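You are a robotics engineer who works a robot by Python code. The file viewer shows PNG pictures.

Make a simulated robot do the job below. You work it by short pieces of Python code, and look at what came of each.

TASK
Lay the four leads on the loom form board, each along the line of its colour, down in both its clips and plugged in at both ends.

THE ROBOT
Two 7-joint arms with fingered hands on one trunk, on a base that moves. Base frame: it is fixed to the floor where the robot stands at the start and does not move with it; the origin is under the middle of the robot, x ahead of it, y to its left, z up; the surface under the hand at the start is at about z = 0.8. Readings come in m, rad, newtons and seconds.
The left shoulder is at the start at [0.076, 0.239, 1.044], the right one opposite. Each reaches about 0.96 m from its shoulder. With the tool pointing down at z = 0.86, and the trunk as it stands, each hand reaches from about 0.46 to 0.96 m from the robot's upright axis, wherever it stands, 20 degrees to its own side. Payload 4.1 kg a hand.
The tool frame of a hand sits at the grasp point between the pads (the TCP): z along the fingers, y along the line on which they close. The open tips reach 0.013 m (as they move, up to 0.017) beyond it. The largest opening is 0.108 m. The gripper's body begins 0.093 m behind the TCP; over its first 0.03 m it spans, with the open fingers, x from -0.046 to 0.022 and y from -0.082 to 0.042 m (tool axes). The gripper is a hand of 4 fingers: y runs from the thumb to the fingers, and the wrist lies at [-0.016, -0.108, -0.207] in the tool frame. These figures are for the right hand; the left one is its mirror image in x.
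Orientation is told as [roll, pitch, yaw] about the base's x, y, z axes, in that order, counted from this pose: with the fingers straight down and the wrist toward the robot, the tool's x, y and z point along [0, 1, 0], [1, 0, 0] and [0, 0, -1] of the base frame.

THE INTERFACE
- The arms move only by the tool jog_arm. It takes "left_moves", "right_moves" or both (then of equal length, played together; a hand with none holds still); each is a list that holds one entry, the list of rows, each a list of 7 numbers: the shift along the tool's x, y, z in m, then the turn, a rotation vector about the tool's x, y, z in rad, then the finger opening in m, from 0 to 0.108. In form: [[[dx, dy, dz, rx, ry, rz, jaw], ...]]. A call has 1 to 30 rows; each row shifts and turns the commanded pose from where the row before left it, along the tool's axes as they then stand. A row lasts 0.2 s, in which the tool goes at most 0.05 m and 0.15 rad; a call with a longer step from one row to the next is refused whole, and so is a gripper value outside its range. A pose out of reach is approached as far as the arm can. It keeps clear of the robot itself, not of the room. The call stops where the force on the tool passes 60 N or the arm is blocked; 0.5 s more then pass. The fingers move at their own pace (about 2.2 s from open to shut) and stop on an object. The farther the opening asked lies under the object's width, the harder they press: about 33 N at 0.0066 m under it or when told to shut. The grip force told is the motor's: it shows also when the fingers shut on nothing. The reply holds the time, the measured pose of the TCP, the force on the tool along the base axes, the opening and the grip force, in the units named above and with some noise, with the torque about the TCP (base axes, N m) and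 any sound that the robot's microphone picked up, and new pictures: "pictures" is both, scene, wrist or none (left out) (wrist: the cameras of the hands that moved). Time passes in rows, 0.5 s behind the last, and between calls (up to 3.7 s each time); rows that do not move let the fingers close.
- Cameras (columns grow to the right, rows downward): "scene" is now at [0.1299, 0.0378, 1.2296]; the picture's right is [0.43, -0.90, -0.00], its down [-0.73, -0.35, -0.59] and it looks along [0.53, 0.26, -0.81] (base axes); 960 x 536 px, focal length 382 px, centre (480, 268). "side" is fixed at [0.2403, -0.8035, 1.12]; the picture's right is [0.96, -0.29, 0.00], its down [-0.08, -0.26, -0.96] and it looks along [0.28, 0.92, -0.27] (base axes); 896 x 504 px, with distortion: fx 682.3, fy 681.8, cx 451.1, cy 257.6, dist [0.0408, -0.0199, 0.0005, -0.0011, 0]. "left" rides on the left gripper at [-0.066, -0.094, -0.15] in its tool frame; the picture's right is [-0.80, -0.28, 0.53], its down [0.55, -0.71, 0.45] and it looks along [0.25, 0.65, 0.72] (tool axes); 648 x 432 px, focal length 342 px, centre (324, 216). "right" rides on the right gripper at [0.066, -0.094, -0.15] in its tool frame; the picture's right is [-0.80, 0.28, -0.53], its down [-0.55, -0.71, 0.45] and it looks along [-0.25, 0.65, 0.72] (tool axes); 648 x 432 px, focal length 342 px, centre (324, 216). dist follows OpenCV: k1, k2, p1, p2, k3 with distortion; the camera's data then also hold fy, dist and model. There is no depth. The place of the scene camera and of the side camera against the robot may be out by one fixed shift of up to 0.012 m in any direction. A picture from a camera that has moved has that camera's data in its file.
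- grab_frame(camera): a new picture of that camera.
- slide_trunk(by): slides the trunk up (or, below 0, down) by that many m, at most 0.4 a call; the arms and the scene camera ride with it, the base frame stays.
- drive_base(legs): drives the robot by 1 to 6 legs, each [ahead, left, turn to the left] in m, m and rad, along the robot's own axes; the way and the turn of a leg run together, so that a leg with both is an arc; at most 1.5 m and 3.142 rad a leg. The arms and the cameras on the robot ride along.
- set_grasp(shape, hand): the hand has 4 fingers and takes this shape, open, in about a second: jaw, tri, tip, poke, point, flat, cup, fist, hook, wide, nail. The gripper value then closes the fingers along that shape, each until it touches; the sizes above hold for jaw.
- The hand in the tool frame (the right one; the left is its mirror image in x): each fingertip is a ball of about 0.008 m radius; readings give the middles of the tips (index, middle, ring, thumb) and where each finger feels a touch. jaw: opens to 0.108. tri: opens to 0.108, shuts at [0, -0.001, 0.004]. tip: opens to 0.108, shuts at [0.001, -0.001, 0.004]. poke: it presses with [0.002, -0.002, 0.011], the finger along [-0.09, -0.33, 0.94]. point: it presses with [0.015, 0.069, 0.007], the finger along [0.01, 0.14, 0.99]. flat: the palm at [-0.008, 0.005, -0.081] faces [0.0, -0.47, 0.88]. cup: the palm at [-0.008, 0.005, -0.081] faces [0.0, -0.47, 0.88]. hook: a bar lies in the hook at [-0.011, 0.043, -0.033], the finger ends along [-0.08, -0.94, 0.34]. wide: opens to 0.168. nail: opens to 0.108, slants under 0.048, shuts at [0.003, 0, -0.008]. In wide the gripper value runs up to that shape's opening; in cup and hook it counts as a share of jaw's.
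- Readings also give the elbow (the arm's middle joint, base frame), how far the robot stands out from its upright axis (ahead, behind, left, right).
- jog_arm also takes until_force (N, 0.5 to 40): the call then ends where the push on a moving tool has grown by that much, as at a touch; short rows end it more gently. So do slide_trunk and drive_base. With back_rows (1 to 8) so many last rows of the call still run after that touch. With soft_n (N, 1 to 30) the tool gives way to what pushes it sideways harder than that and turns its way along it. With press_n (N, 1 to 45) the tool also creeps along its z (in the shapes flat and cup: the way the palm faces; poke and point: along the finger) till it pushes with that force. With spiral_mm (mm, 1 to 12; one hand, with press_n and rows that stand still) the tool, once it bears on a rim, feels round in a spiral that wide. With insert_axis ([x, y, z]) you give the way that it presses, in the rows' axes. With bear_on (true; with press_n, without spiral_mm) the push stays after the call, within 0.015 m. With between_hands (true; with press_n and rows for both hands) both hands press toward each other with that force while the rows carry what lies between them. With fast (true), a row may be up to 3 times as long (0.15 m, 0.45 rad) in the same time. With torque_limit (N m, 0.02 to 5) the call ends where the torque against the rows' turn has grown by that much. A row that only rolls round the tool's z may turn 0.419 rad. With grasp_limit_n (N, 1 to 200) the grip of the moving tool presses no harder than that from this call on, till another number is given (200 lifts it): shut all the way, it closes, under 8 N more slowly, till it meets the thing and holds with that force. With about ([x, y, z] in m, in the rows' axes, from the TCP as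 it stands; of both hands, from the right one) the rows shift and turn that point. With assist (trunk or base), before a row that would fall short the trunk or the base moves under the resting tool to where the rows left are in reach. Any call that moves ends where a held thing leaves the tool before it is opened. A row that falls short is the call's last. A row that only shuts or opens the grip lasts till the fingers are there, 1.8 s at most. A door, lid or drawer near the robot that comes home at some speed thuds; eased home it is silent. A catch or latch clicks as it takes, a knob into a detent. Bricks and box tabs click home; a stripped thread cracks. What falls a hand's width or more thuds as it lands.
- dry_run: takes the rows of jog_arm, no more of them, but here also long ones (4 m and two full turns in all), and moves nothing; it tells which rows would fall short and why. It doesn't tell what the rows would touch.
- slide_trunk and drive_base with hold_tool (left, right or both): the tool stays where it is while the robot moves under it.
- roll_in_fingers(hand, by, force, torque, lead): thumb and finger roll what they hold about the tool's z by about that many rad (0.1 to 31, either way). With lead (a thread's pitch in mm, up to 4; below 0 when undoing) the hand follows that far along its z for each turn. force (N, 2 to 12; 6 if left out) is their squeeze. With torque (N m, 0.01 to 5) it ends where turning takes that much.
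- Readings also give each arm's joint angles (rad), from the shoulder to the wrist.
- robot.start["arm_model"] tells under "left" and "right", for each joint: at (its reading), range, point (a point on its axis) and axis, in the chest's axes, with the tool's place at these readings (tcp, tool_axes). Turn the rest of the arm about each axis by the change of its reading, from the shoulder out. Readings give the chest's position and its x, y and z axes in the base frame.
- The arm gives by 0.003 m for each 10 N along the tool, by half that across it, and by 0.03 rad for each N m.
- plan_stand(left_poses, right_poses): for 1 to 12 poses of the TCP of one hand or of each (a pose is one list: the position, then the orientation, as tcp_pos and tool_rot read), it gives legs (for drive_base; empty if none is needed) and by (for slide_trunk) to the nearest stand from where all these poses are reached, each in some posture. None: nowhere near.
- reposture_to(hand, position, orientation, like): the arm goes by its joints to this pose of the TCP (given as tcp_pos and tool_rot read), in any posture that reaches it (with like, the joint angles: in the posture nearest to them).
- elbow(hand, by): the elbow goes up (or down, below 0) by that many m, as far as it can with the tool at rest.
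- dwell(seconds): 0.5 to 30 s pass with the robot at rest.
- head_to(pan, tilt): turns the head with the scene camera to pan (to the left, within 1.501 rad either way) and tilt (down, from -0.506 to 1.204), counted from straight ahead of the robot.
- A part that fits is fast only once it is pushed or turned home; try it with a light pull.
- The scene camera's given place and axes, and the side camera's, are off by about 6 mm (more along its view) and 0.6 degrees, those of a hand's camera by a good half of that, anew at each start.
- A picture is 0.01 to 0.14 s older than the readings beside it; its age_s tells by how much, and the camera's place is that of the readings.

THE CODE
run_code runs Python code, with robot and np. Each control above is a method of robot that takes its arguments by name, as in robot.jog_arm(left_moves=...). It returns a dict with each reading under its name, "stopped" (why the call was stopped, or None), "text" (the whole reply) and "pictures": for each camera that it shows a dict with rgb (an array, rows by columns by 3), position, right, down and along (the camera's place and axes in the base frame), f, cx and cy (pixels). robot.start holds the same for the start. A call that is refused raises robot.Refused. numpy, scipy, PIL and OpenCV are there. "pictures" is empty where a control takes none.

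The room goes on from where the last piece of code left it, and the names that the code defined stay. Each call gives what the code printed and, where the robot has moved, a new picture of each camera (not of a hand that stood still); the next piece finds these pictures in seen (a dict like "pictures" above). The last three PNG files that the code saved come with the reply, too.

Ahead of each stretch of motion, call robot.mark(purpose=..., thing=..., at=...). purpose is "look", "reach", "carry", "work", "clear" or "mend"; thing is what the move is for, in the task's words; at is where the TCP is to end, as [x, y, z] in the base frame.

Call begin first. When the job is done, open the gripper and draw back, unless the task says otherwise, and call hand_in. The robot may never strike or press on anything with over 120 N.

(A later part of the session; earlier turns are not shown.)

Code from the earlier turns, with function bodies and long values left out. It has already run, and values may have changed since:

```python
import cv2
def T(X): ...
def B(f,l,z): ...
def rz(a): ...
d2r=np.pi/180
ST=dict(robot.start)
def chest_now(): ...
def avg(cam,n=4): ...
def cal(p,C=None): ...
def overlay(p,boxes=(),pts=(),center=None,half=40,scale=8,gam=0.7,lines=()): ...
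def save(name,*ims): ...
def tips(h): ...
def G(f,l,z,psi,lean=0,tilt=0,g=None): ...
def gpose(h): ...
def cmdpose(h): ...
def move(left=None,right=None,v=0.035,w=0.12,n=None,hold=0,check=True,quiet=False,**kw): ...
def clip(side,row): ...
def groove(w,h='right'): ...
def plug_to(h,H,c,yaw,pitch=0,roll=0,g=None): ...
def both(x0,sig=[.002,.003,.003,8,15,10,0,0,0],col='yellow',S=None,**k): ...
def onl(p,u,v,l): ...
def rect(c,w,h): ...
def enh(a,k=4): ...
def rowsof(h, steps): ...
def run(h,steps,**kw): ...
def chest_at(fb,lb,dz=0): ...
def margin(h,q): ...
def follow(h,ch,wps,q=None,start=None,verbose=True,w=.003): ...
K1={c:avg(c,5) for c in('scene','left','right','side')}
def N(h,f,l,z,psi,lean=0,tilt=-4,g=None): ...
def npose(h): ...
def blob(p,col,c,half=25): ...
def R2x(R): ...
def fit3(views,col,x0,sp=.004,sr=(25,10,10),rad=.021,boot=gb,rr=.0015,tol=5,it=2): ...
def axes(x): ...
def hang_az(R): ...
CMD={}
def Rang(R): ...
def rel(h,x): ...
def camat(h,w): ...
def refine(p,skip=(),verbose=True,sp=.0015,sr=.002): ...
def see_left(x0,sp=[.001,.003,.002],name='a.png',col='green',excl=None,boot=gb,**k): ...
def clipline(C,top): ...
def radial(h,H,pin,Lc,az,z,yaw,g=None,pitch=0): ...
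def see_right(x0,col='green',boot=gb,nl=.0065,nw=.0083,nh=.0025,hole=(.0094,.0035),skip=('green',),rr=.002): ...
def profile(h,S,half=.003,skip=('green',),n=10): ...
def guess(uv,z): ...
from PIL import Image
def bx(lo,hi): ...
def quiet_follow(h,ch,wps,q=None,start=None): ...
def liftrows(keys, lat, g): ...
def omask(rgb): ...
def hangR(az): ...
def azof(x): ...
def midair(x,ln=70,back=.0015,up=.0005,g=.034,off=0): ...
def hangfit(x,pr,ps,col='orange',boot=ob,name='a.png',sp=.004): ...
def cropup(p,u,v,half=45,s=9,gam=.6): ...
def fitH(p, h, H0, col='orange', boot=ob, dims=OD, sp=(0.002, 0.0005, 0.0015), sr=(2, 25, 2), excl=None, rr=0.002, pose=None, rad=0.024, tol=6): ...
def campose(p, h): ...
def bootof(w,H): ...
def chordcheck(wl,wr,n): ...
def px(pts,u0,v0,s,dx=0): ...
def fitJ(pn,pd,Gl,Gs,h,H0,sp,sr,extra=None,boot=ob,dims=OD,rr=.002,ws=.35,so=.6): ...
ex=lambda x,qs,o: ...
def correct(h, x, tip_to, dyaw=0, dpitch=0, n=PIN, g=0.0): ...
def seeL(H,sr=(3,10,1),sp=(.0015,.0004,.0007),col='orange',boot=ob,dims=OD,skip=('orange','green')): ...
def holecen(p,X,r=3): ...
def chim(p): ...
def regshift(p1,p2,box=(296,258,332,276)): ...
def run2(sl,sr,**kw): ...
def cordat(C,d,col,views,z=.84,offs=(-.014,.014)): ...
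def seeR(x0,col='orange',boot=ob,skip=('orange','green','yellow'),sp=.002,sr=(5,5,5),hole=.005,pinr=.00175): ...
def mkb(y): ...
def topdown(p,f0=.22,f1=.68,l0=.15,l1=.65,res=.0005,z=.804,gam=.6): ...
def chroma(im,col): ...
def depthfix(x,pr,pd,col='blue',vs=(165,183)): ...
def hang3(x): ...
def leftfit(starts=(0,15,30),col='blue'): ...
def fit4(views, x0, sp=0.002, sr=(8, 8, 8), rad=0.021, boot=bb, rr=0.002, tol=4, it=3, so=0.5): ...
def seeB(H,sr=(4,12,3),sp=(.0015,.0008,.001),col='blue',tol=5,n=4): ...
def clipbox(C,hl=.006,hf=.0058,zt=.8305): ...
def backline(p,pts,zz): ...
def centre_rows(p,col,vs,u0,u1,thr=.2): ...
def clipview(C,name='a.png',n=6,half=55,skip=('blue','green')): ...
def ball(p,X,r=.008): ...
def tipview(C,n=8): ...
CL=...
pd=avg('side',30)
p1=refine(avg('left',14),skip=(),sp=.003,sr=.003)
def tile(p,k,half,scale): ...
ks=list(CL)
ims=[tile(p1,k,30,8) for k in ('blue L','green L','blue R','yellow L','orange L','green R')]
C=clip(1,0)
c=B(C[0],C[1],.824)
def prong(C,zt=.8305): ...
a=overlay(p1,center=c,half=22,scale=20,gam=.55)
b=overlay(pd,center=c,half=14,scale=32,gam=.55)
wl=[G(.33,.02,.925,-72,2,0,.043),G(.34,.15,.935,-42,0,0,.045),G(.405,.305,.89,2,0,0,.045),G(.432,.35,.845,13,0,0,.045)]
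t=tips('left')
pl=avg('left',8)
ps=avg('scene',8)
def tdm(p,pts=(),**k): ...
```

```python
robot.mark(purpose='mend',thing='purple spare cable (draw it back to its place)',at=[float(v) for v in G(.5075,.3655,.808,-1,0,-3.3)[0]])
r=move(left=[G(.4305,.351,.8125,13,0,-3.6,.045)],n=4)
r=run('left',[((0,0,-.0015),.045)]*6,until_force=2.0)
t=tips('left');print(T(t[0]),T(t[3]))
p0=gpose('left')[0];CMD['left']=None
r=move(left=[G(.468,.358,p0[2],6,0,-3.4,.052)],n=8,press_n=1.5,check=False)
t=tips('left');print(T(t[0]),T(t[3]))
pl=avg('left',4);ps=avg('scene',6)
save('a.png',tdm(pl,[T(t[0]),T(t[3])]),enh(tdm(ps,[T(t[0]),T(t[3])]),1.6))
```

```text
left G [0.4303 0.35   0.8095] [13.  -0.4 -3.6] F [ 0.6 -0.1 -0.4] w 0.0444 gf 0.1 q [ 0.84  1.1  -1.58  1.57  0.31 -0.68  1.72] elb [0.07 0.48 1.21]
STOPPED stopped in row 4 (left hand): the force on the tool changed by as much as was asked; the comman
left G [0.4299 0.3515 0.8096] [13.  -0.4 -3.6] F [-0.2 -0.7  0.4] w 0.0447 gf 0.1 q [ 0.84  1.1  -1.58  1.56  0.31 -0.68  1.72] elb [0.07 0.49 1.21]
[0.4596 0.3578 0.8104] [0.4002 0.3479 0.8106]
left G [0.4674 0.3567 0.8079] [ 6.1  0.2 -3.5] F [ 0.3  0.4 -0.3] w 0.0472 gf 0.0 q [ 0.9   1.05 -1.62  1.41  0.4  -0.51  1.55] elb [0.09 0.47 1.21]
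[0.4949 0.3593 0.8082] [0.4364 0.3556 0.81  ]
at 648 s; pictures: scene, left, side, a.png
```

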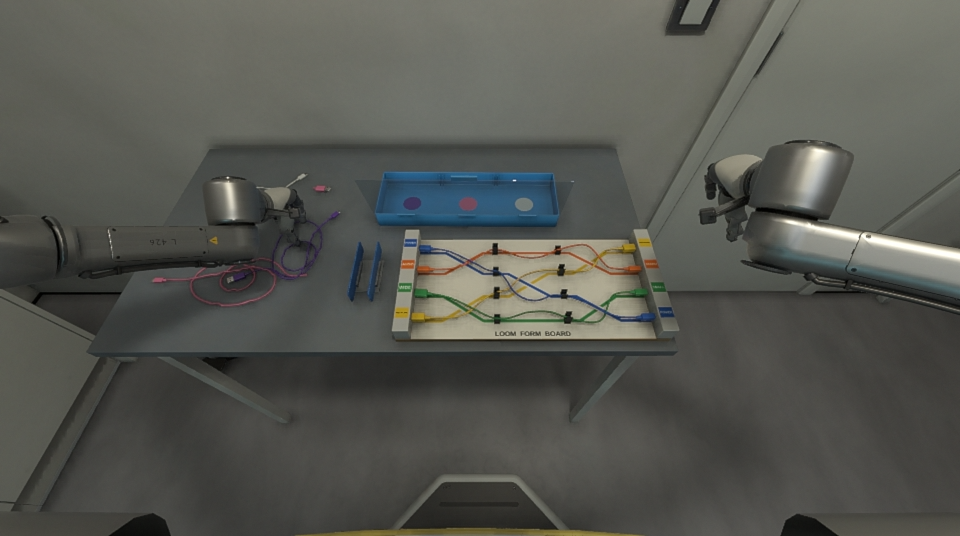

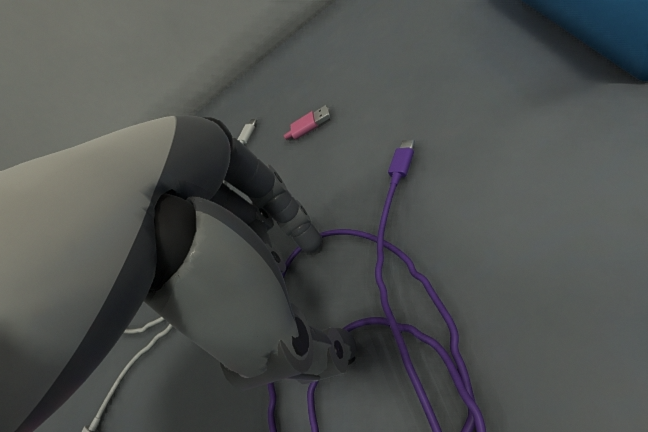

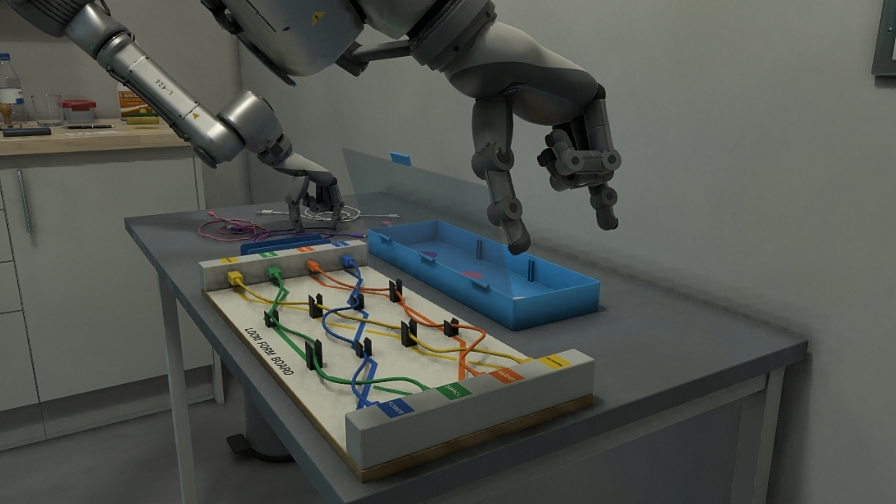

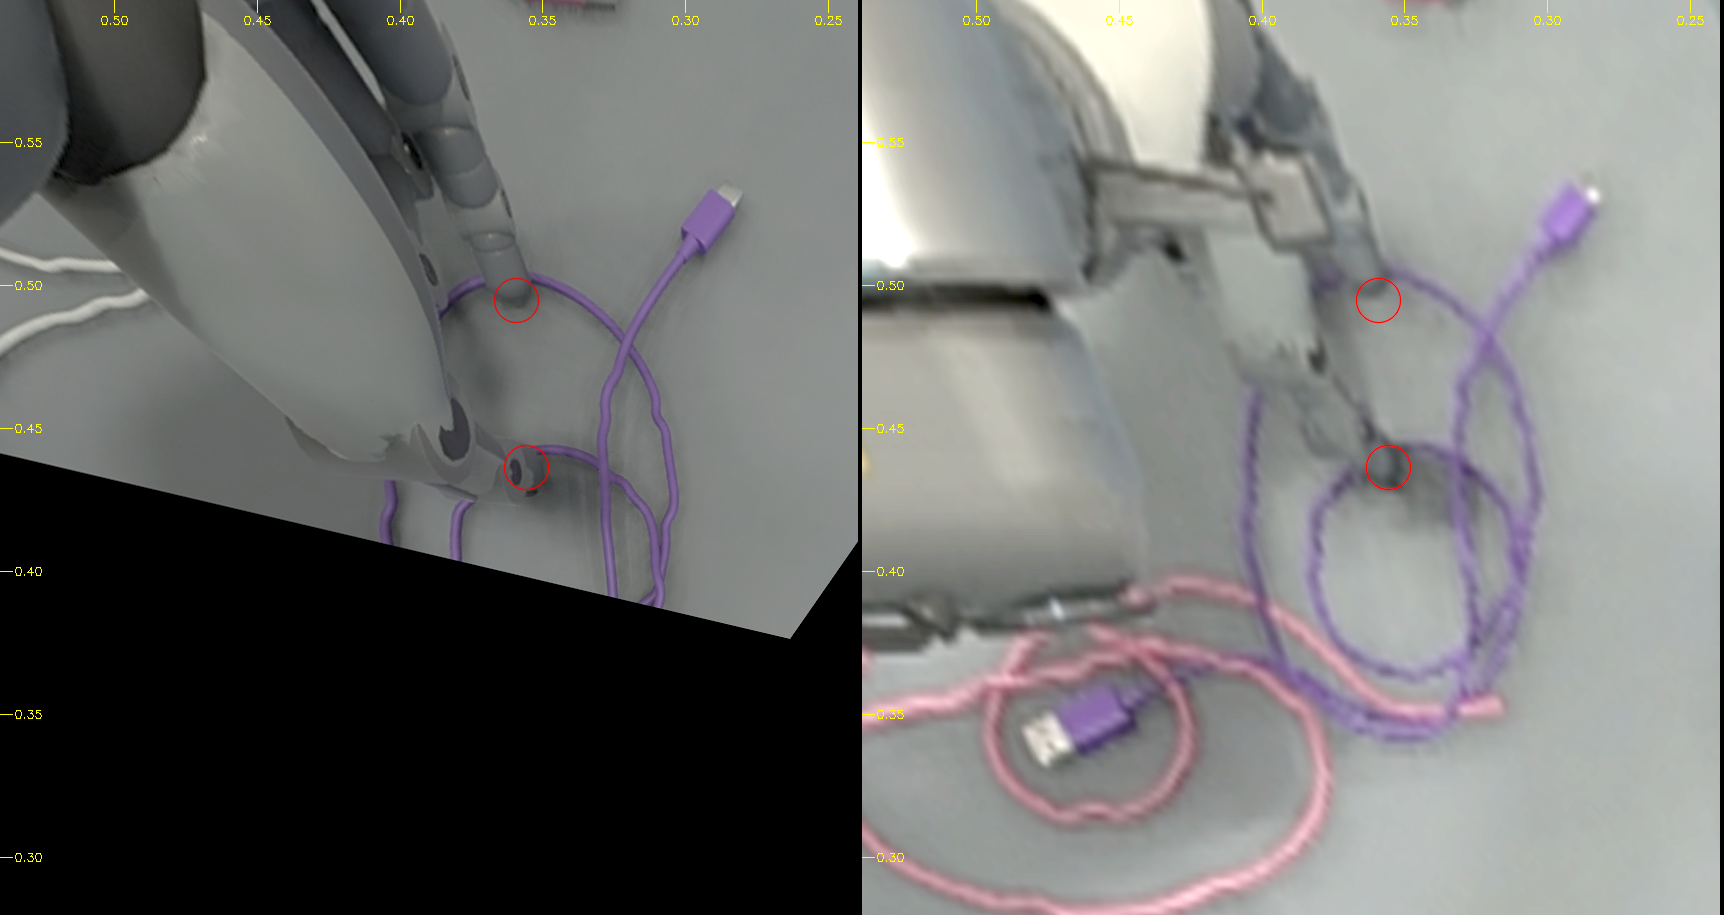

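```python
CMD['left']=None;p0=gpose('left')[0]
r=move(left=[G(.507,.367,p0[2]+.0002,-1,0,-3.0,.06)],n=8,hold=1,until_force=6)
t=tips('left');print(T(t[0]),T(t[3]))
pl=avg('left',4);ps=avg('scene',6)
save('a.png',enh(tdm(K1['scene']),1.6),enh(tdm(ps,[T(t[0]),T(t[3])]),1.6));save('b.png',tdm(pl,[T(t[0]),T(t[3])]))
```

```text
left G [0.5081 0.3679 0.8101] [-0.8 -0.1 -2.9] F [2.3 0.  3.4] w 0.0475 gf 0.0 q [ 0.98  0.98 -1.72  1.22  0.56 -0.31  1.37] elb [0.12 0.45 1.22]
[0.5427 0.3675 0.8094] [0.4772 0.3715 0.8109]
at 651 s; pictures: scene, left, side, a.png, b.png
```

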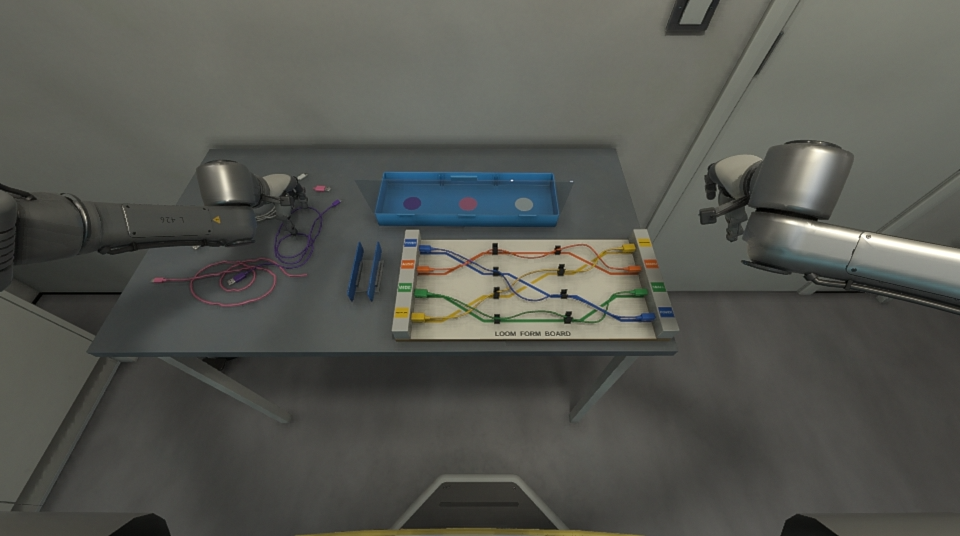

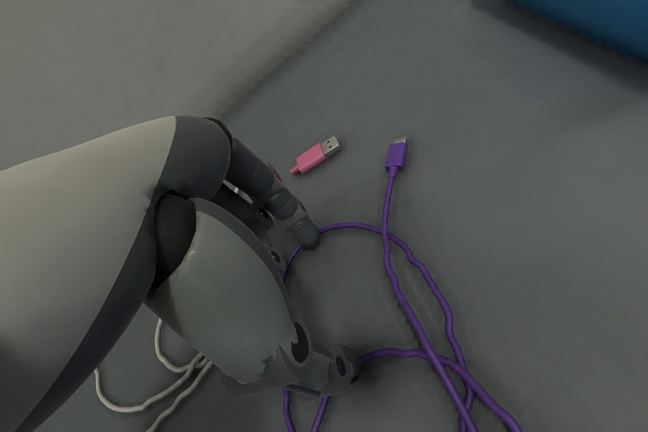

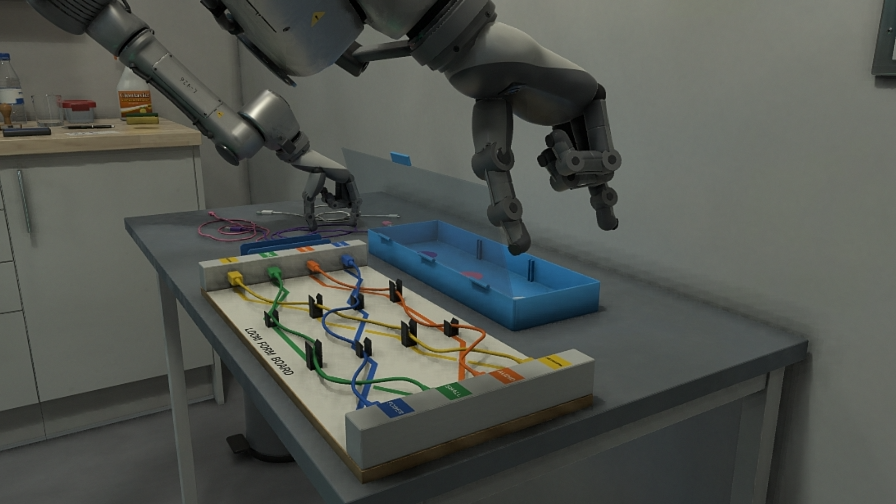

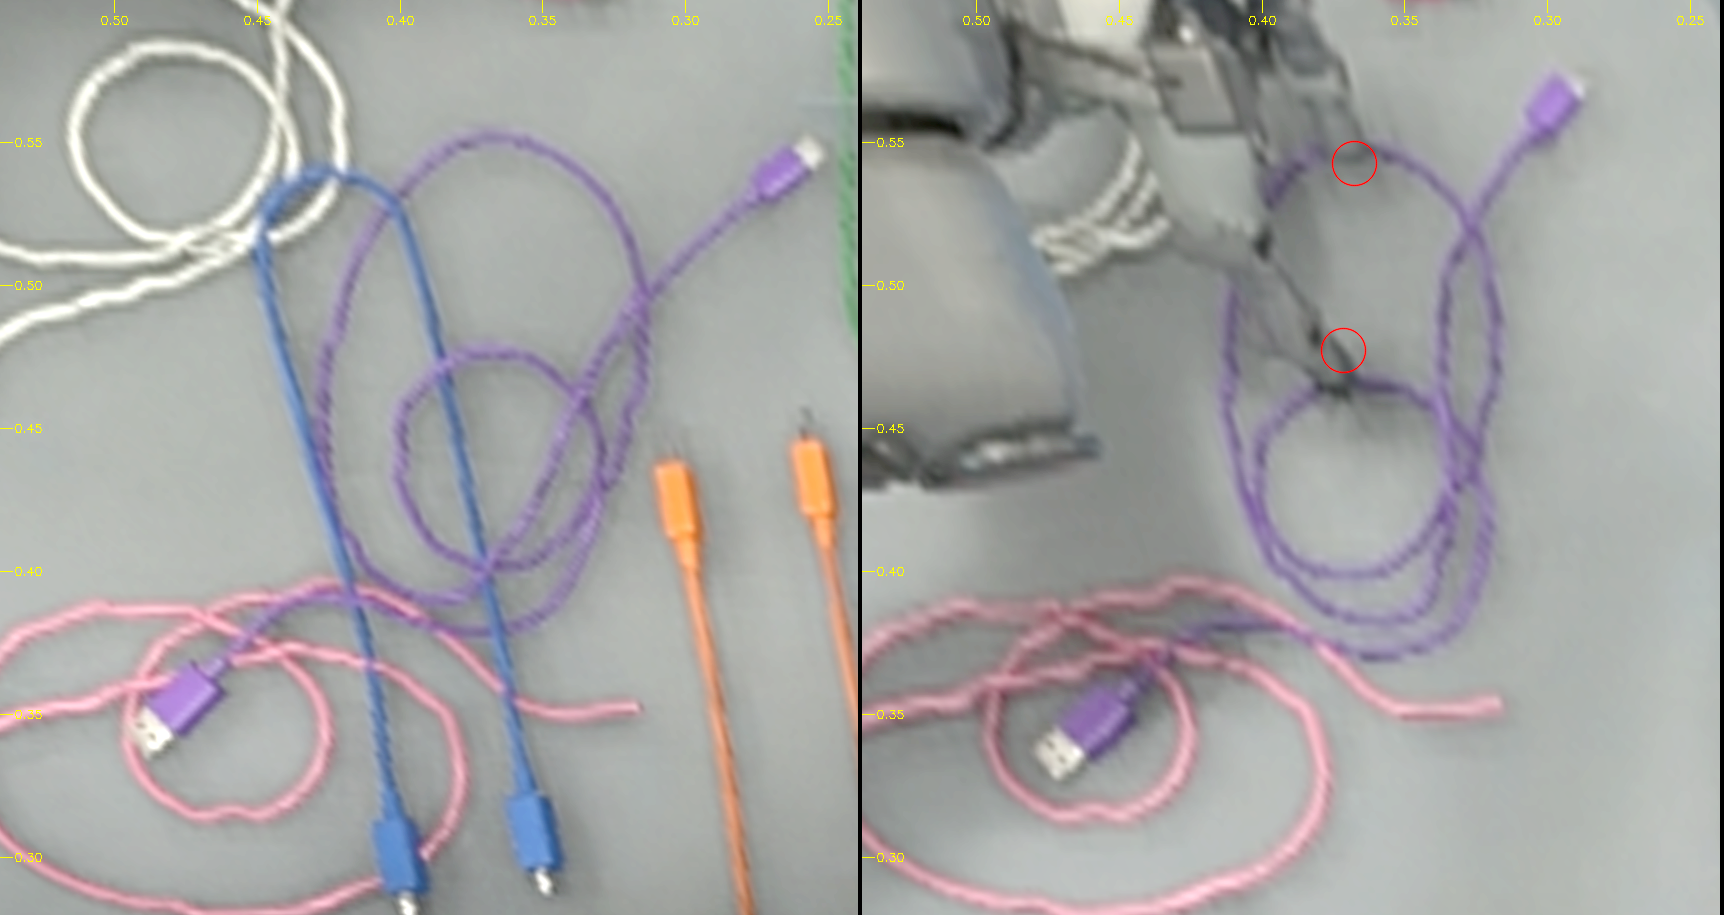

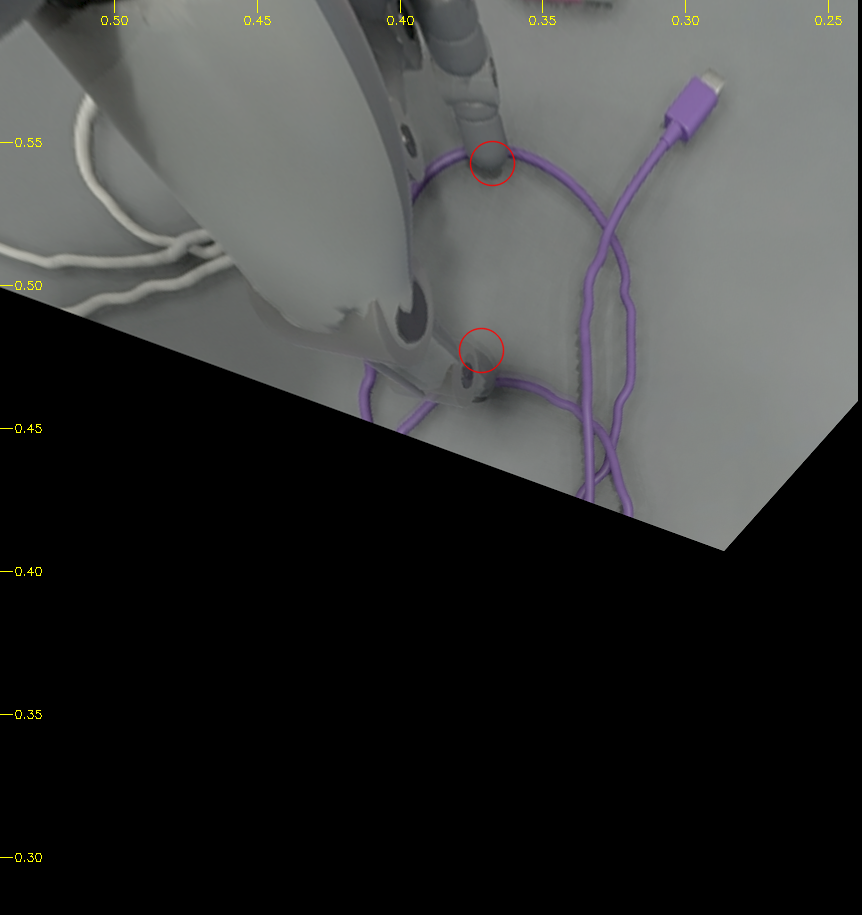

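```python
CMD['left']=None
wl=[G(.507,.367,.824,-2,0,-3,.05),G(.54,.343,.842,-18,0,-2,.022),G(.5725,.3135,.828,-35,0,-1,.003),G(.5725,.3135,.8135,-35,0,-1,.003)]
wp=[G(.5615,.2925,.81,-44,0,-1,.003),G(.549,.274,.81,-53,0,-1,.003)]
follow('left',chest_now(),wl+wp)
robot.mark(purpose='mend',thing='purple spare cable (nudge its small plug back)',at=[float(v) for v in wp[-1][0]])
r=move(left=wl,n=13,hold=2)
t=tips('left');print(T(t[0]),T(t[3]))
pl=avg('left',4);ps=avg('scene',6)
def tdm2(p,pts=()):
    a=topdown(p,f0=.45,f1=.63,l0=.21,l1=.43,res=.00025,z=.803)
    for X in pts: cv2.circle(a,(int((.43-X[1])/.00025),int((.63-X[0])/.00025)),int(.008/.00025),(255,0,0),1,cv2.LINE_AA)
    return a
save('a.png',enh(tdm2(K1['scene']),1.6),tdm2(pl,[T(t[0]),T(t[3])]))
```

```text
[0.507 0.367 0.828] err 0.0000 marg 0.81 q [ 1.02  1.   -1.75  1.24  0.6  -0.29  1.35] elb [0.12 0.45 1.23] {}
[0.54  0.343 0.846] err 0.0001 marg 0.44 q [ 1.22  0.9  -2.13  1.07  0.73  0.08  1.27] elb [0.17 0.41 1.26] {}
[0.572 0.314 0.832] err 0.0002 marg 0.08 q [ 1.17  0.62 -2.49  0.51  0.76  0.61  1.4 ] elb [0.19 0.33 1.2 ] {}
[0.572 0.314 0.817] err 0.0021 marg 0.03 q [ 1.09  0.56 -2.54  0.33  0.78  0.68  1.47] elb [0.18 0.32 1.16] {}
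[0.561 0.293 0.814] err 0.0035 marg 0.03 q [ 1.09  0.54 -2.54  0.32  0.75  0.78  1.37] elb [0.18 0.31 1.16] {}
[0.549 0.274 0.814] err 0.0042 marg 0.03 q [ 1.09  0.53 -2.54  0.31  0.71  0.87  1.29] elb [0.18 0.31 1.16] {}
left G [0.5733 0.3131 0.8108] [-35.    0.2  -1.4] F [ 0.1 -0.1  0. ] w 0.0019 gf 0.1 q [ 1.12  0.57 -2.55  0.4   0.8   0.66  1.43] elb [0.18 0.32 1.17]
[0.581  0.3075 0.8102] [0.5655 0.3171 0.811 ]
at 655 s; pictures: scene, left, side, a.png
```

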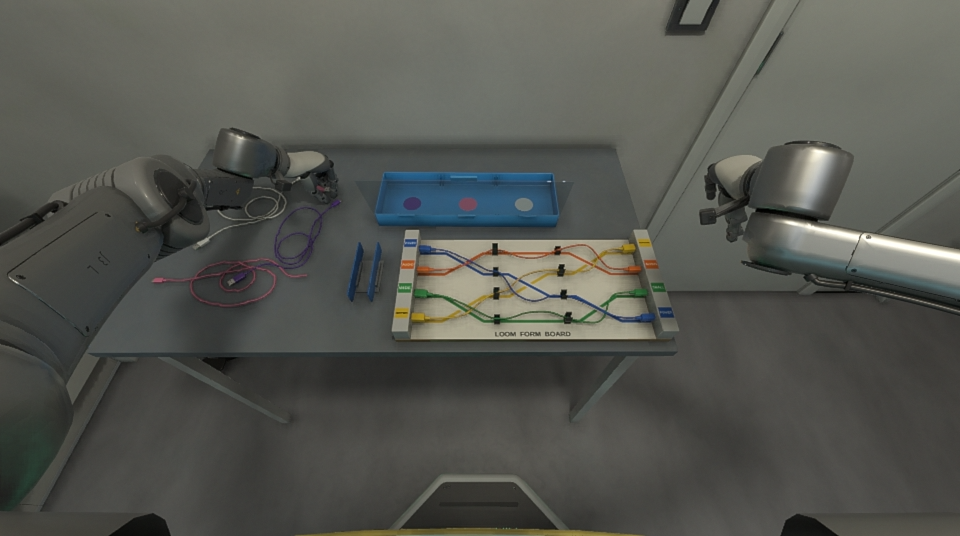

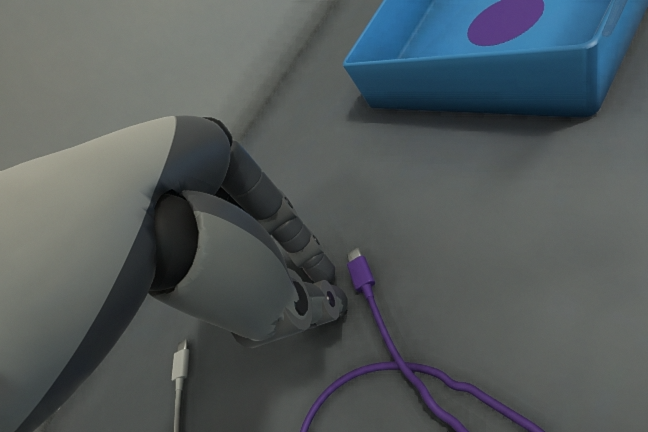

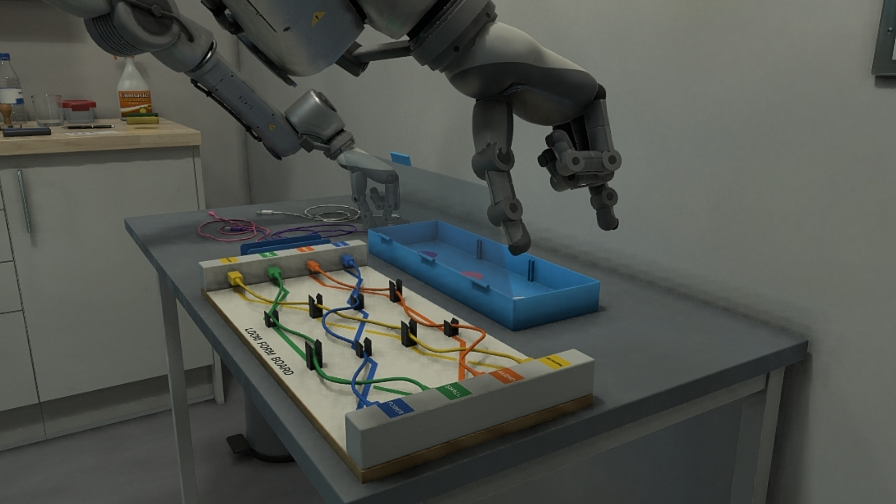

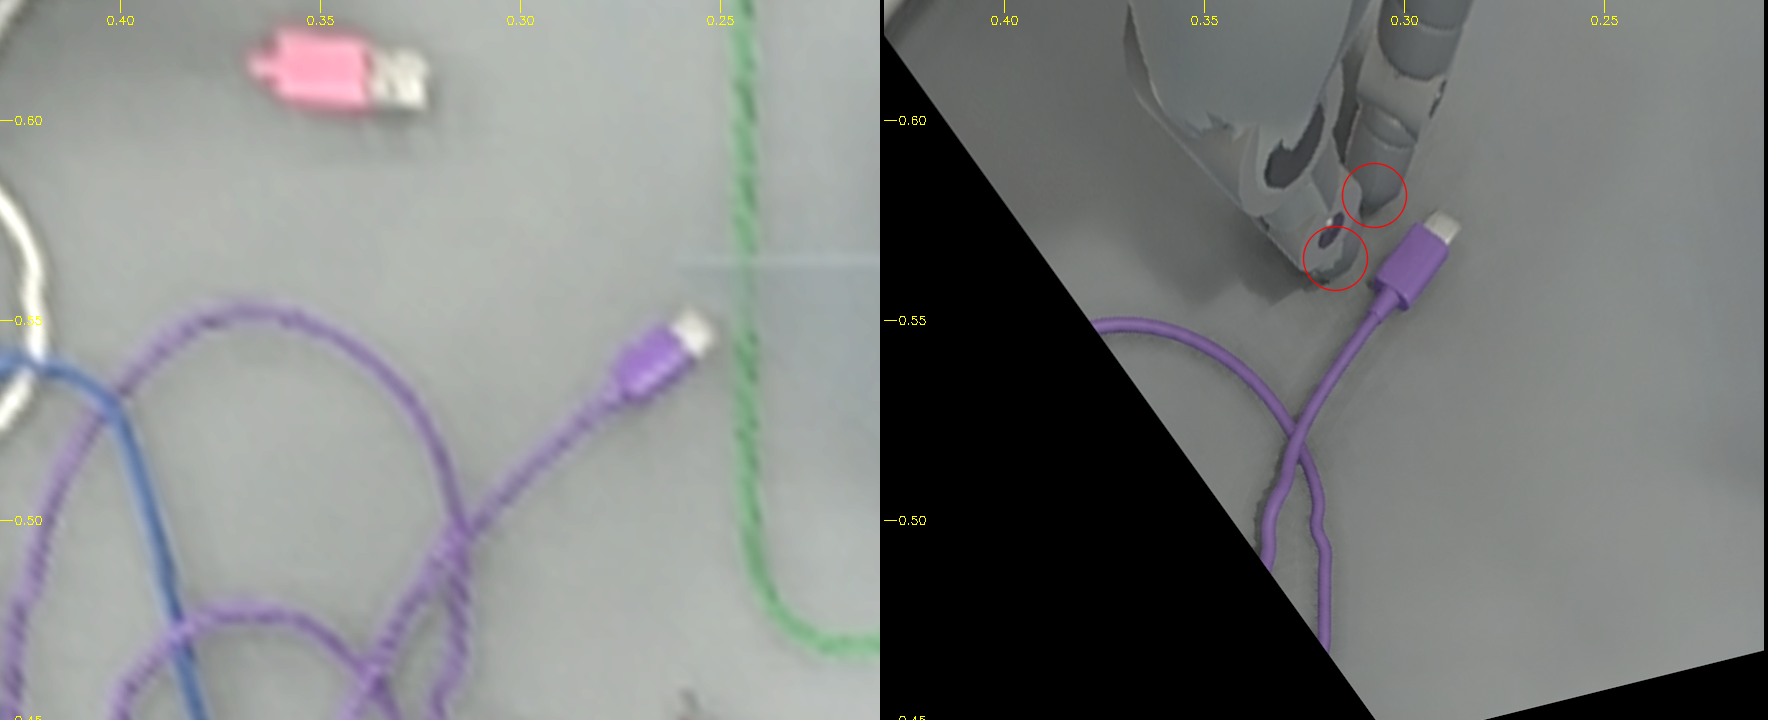

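```python
CMD['left']=None
P,R=cmdpose('left');c=B(*gpose('left')[0])
def stepw(d,dpsi,g): Q=rz(dpsi*d2r);return (c+B(*d)+Q@(P-c),Q@R,g)
wp=[stepw((-.012,-.020,.0008),-3,.003),stepw((-.024,-.038,.0012),-6,.003)]
r=move(left=wp,n=7,until_force=5)
r=run('left',[((.001,.001,.006),.003),((0,0,.016),.012),((-.01,0,.02),.025)])
pl=avg('left',4);ps=avg('scene',6)
save('a.png',enh(tdm2(K1['scene']),1.6),tdm2(pl))
```

```text
left G [0.548  0.2756 0.8126] [-41.2   0.2  -1.5] F [-1.2  0.8 -0.5] w 0.0019 gf 0.1 q [ 1.12  0.72 -2.08  0.69  0.27  0.5   1.44] elb [0.18 0.36 1.2 ]
left G [0.5368 0.2745 0.8565] [-41.    0.3  -1.4] F [ 0.  -0.2  0.2] w 0.019 gf 0.0 q [ 1.21  0.85 -2.07  0.94  0.2   0.39  1.48] elb [0.17 0.39 1.25]
at 659 s; pictures: scene, left, side, a.png
```

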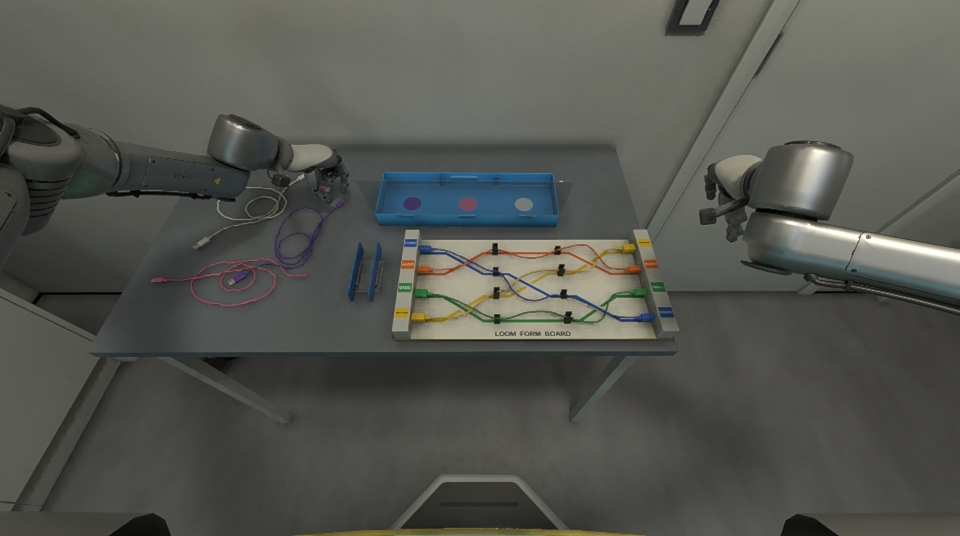

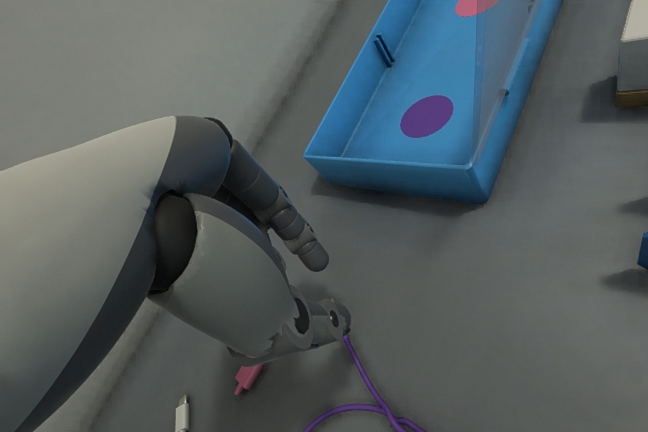

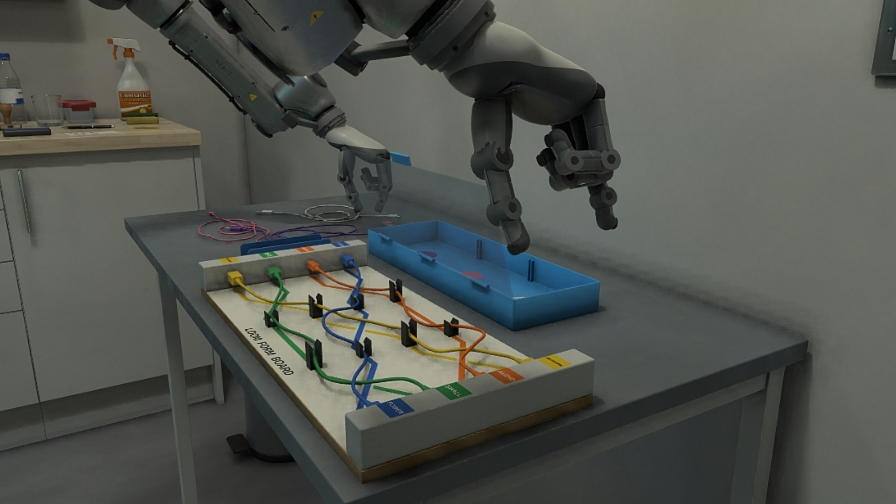

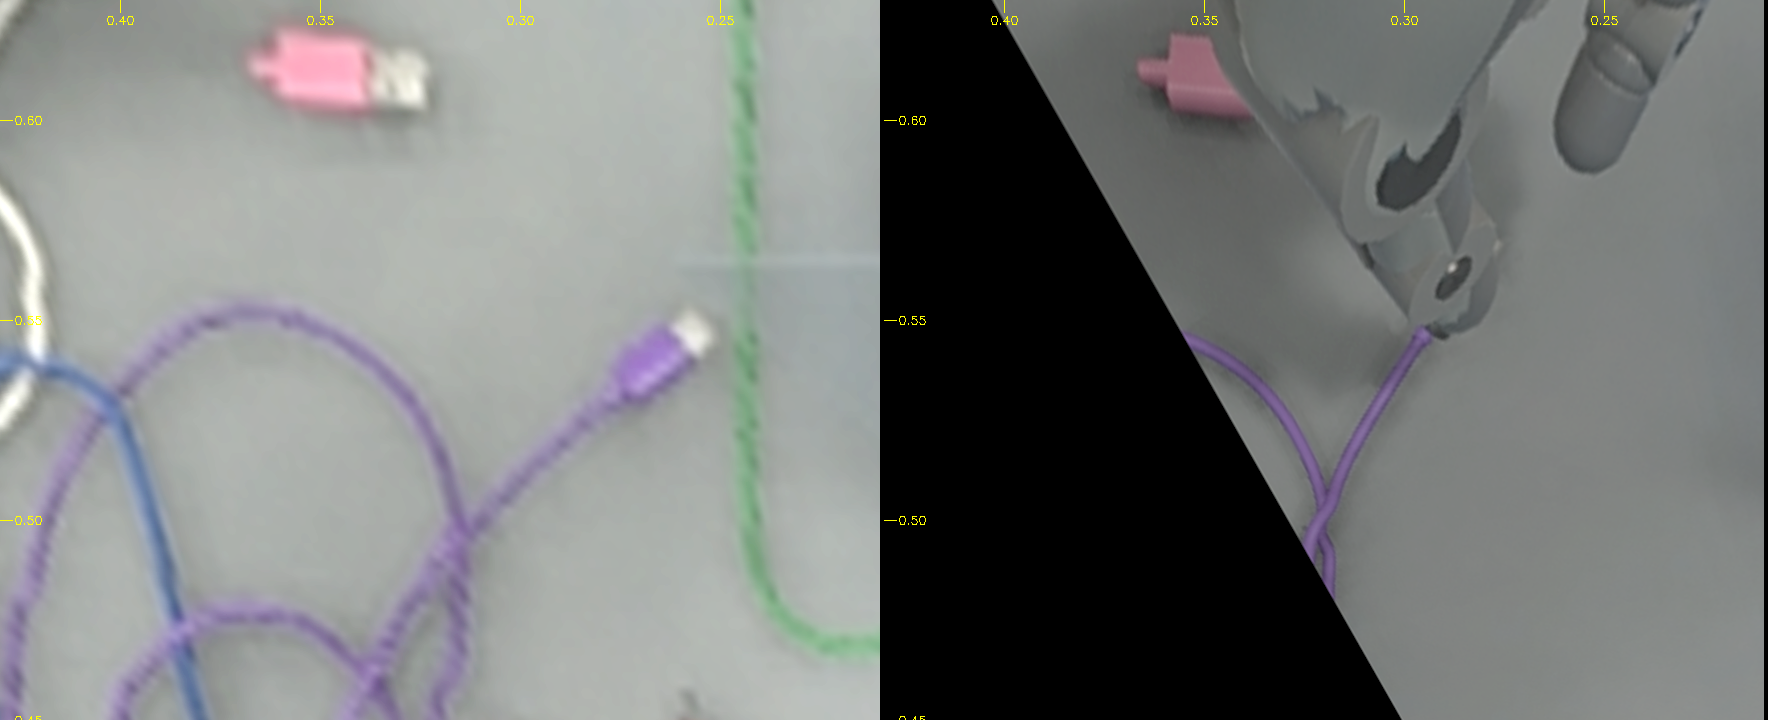

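```python
wl=[G(.49,.33,.93,-25,0,0,.06),G(.37,.50,1.02,5,0,0,.10)]
follow('left',chest_now(),wl)
robot.mark(purpose='clear',thing='loom form board and cables',at=[float(v) for v in wl[-1][0]])
r=move(left=wl,hold=1)
ps=avg('scene',16)
A=topdown(K1['scene'],f0=.24,f1=.68,l0=.1,l1=.65,res=.0006);Bn=topdown(ps,f0=.24,f1=.68,l0=.1,l1=.65,res=.0006)
save('a.png',enh(A,1.6),enh(Bn,1.6));save('b.png',topdown(ps,f0=.19,f1=.66,l0=-.44,l1=.22,res=.00038,z=.82))
```

```text
[0.49  0.33  0.934] err 0.0000 marg 0.50 q [ 1.31  1.16 -2.07  1.4   0.17  0.07  1.63] elb [0.12 0.47 1.33] {}
[0.37  0.5   1.024] err 0.0000 marg 0.23 q [ 1.58  1.64 -2.34  1.8   0.32 -0.23  1.7 ] elb [-0.02  0.54  1.43] {}
left G [0.3687 0.5004 1.0175] [ 4.9 -0.5  0.2] F [-0.2 -0.5 -0.2] w 0.1036 gf 0.1 q [ 1.51  1.66 -2.24  1.82  0.38 -0.25  1.62] elb [-0.03  0.54  1.42]
at 663 s; pictures: scene, left, side, a.png, b.png
```

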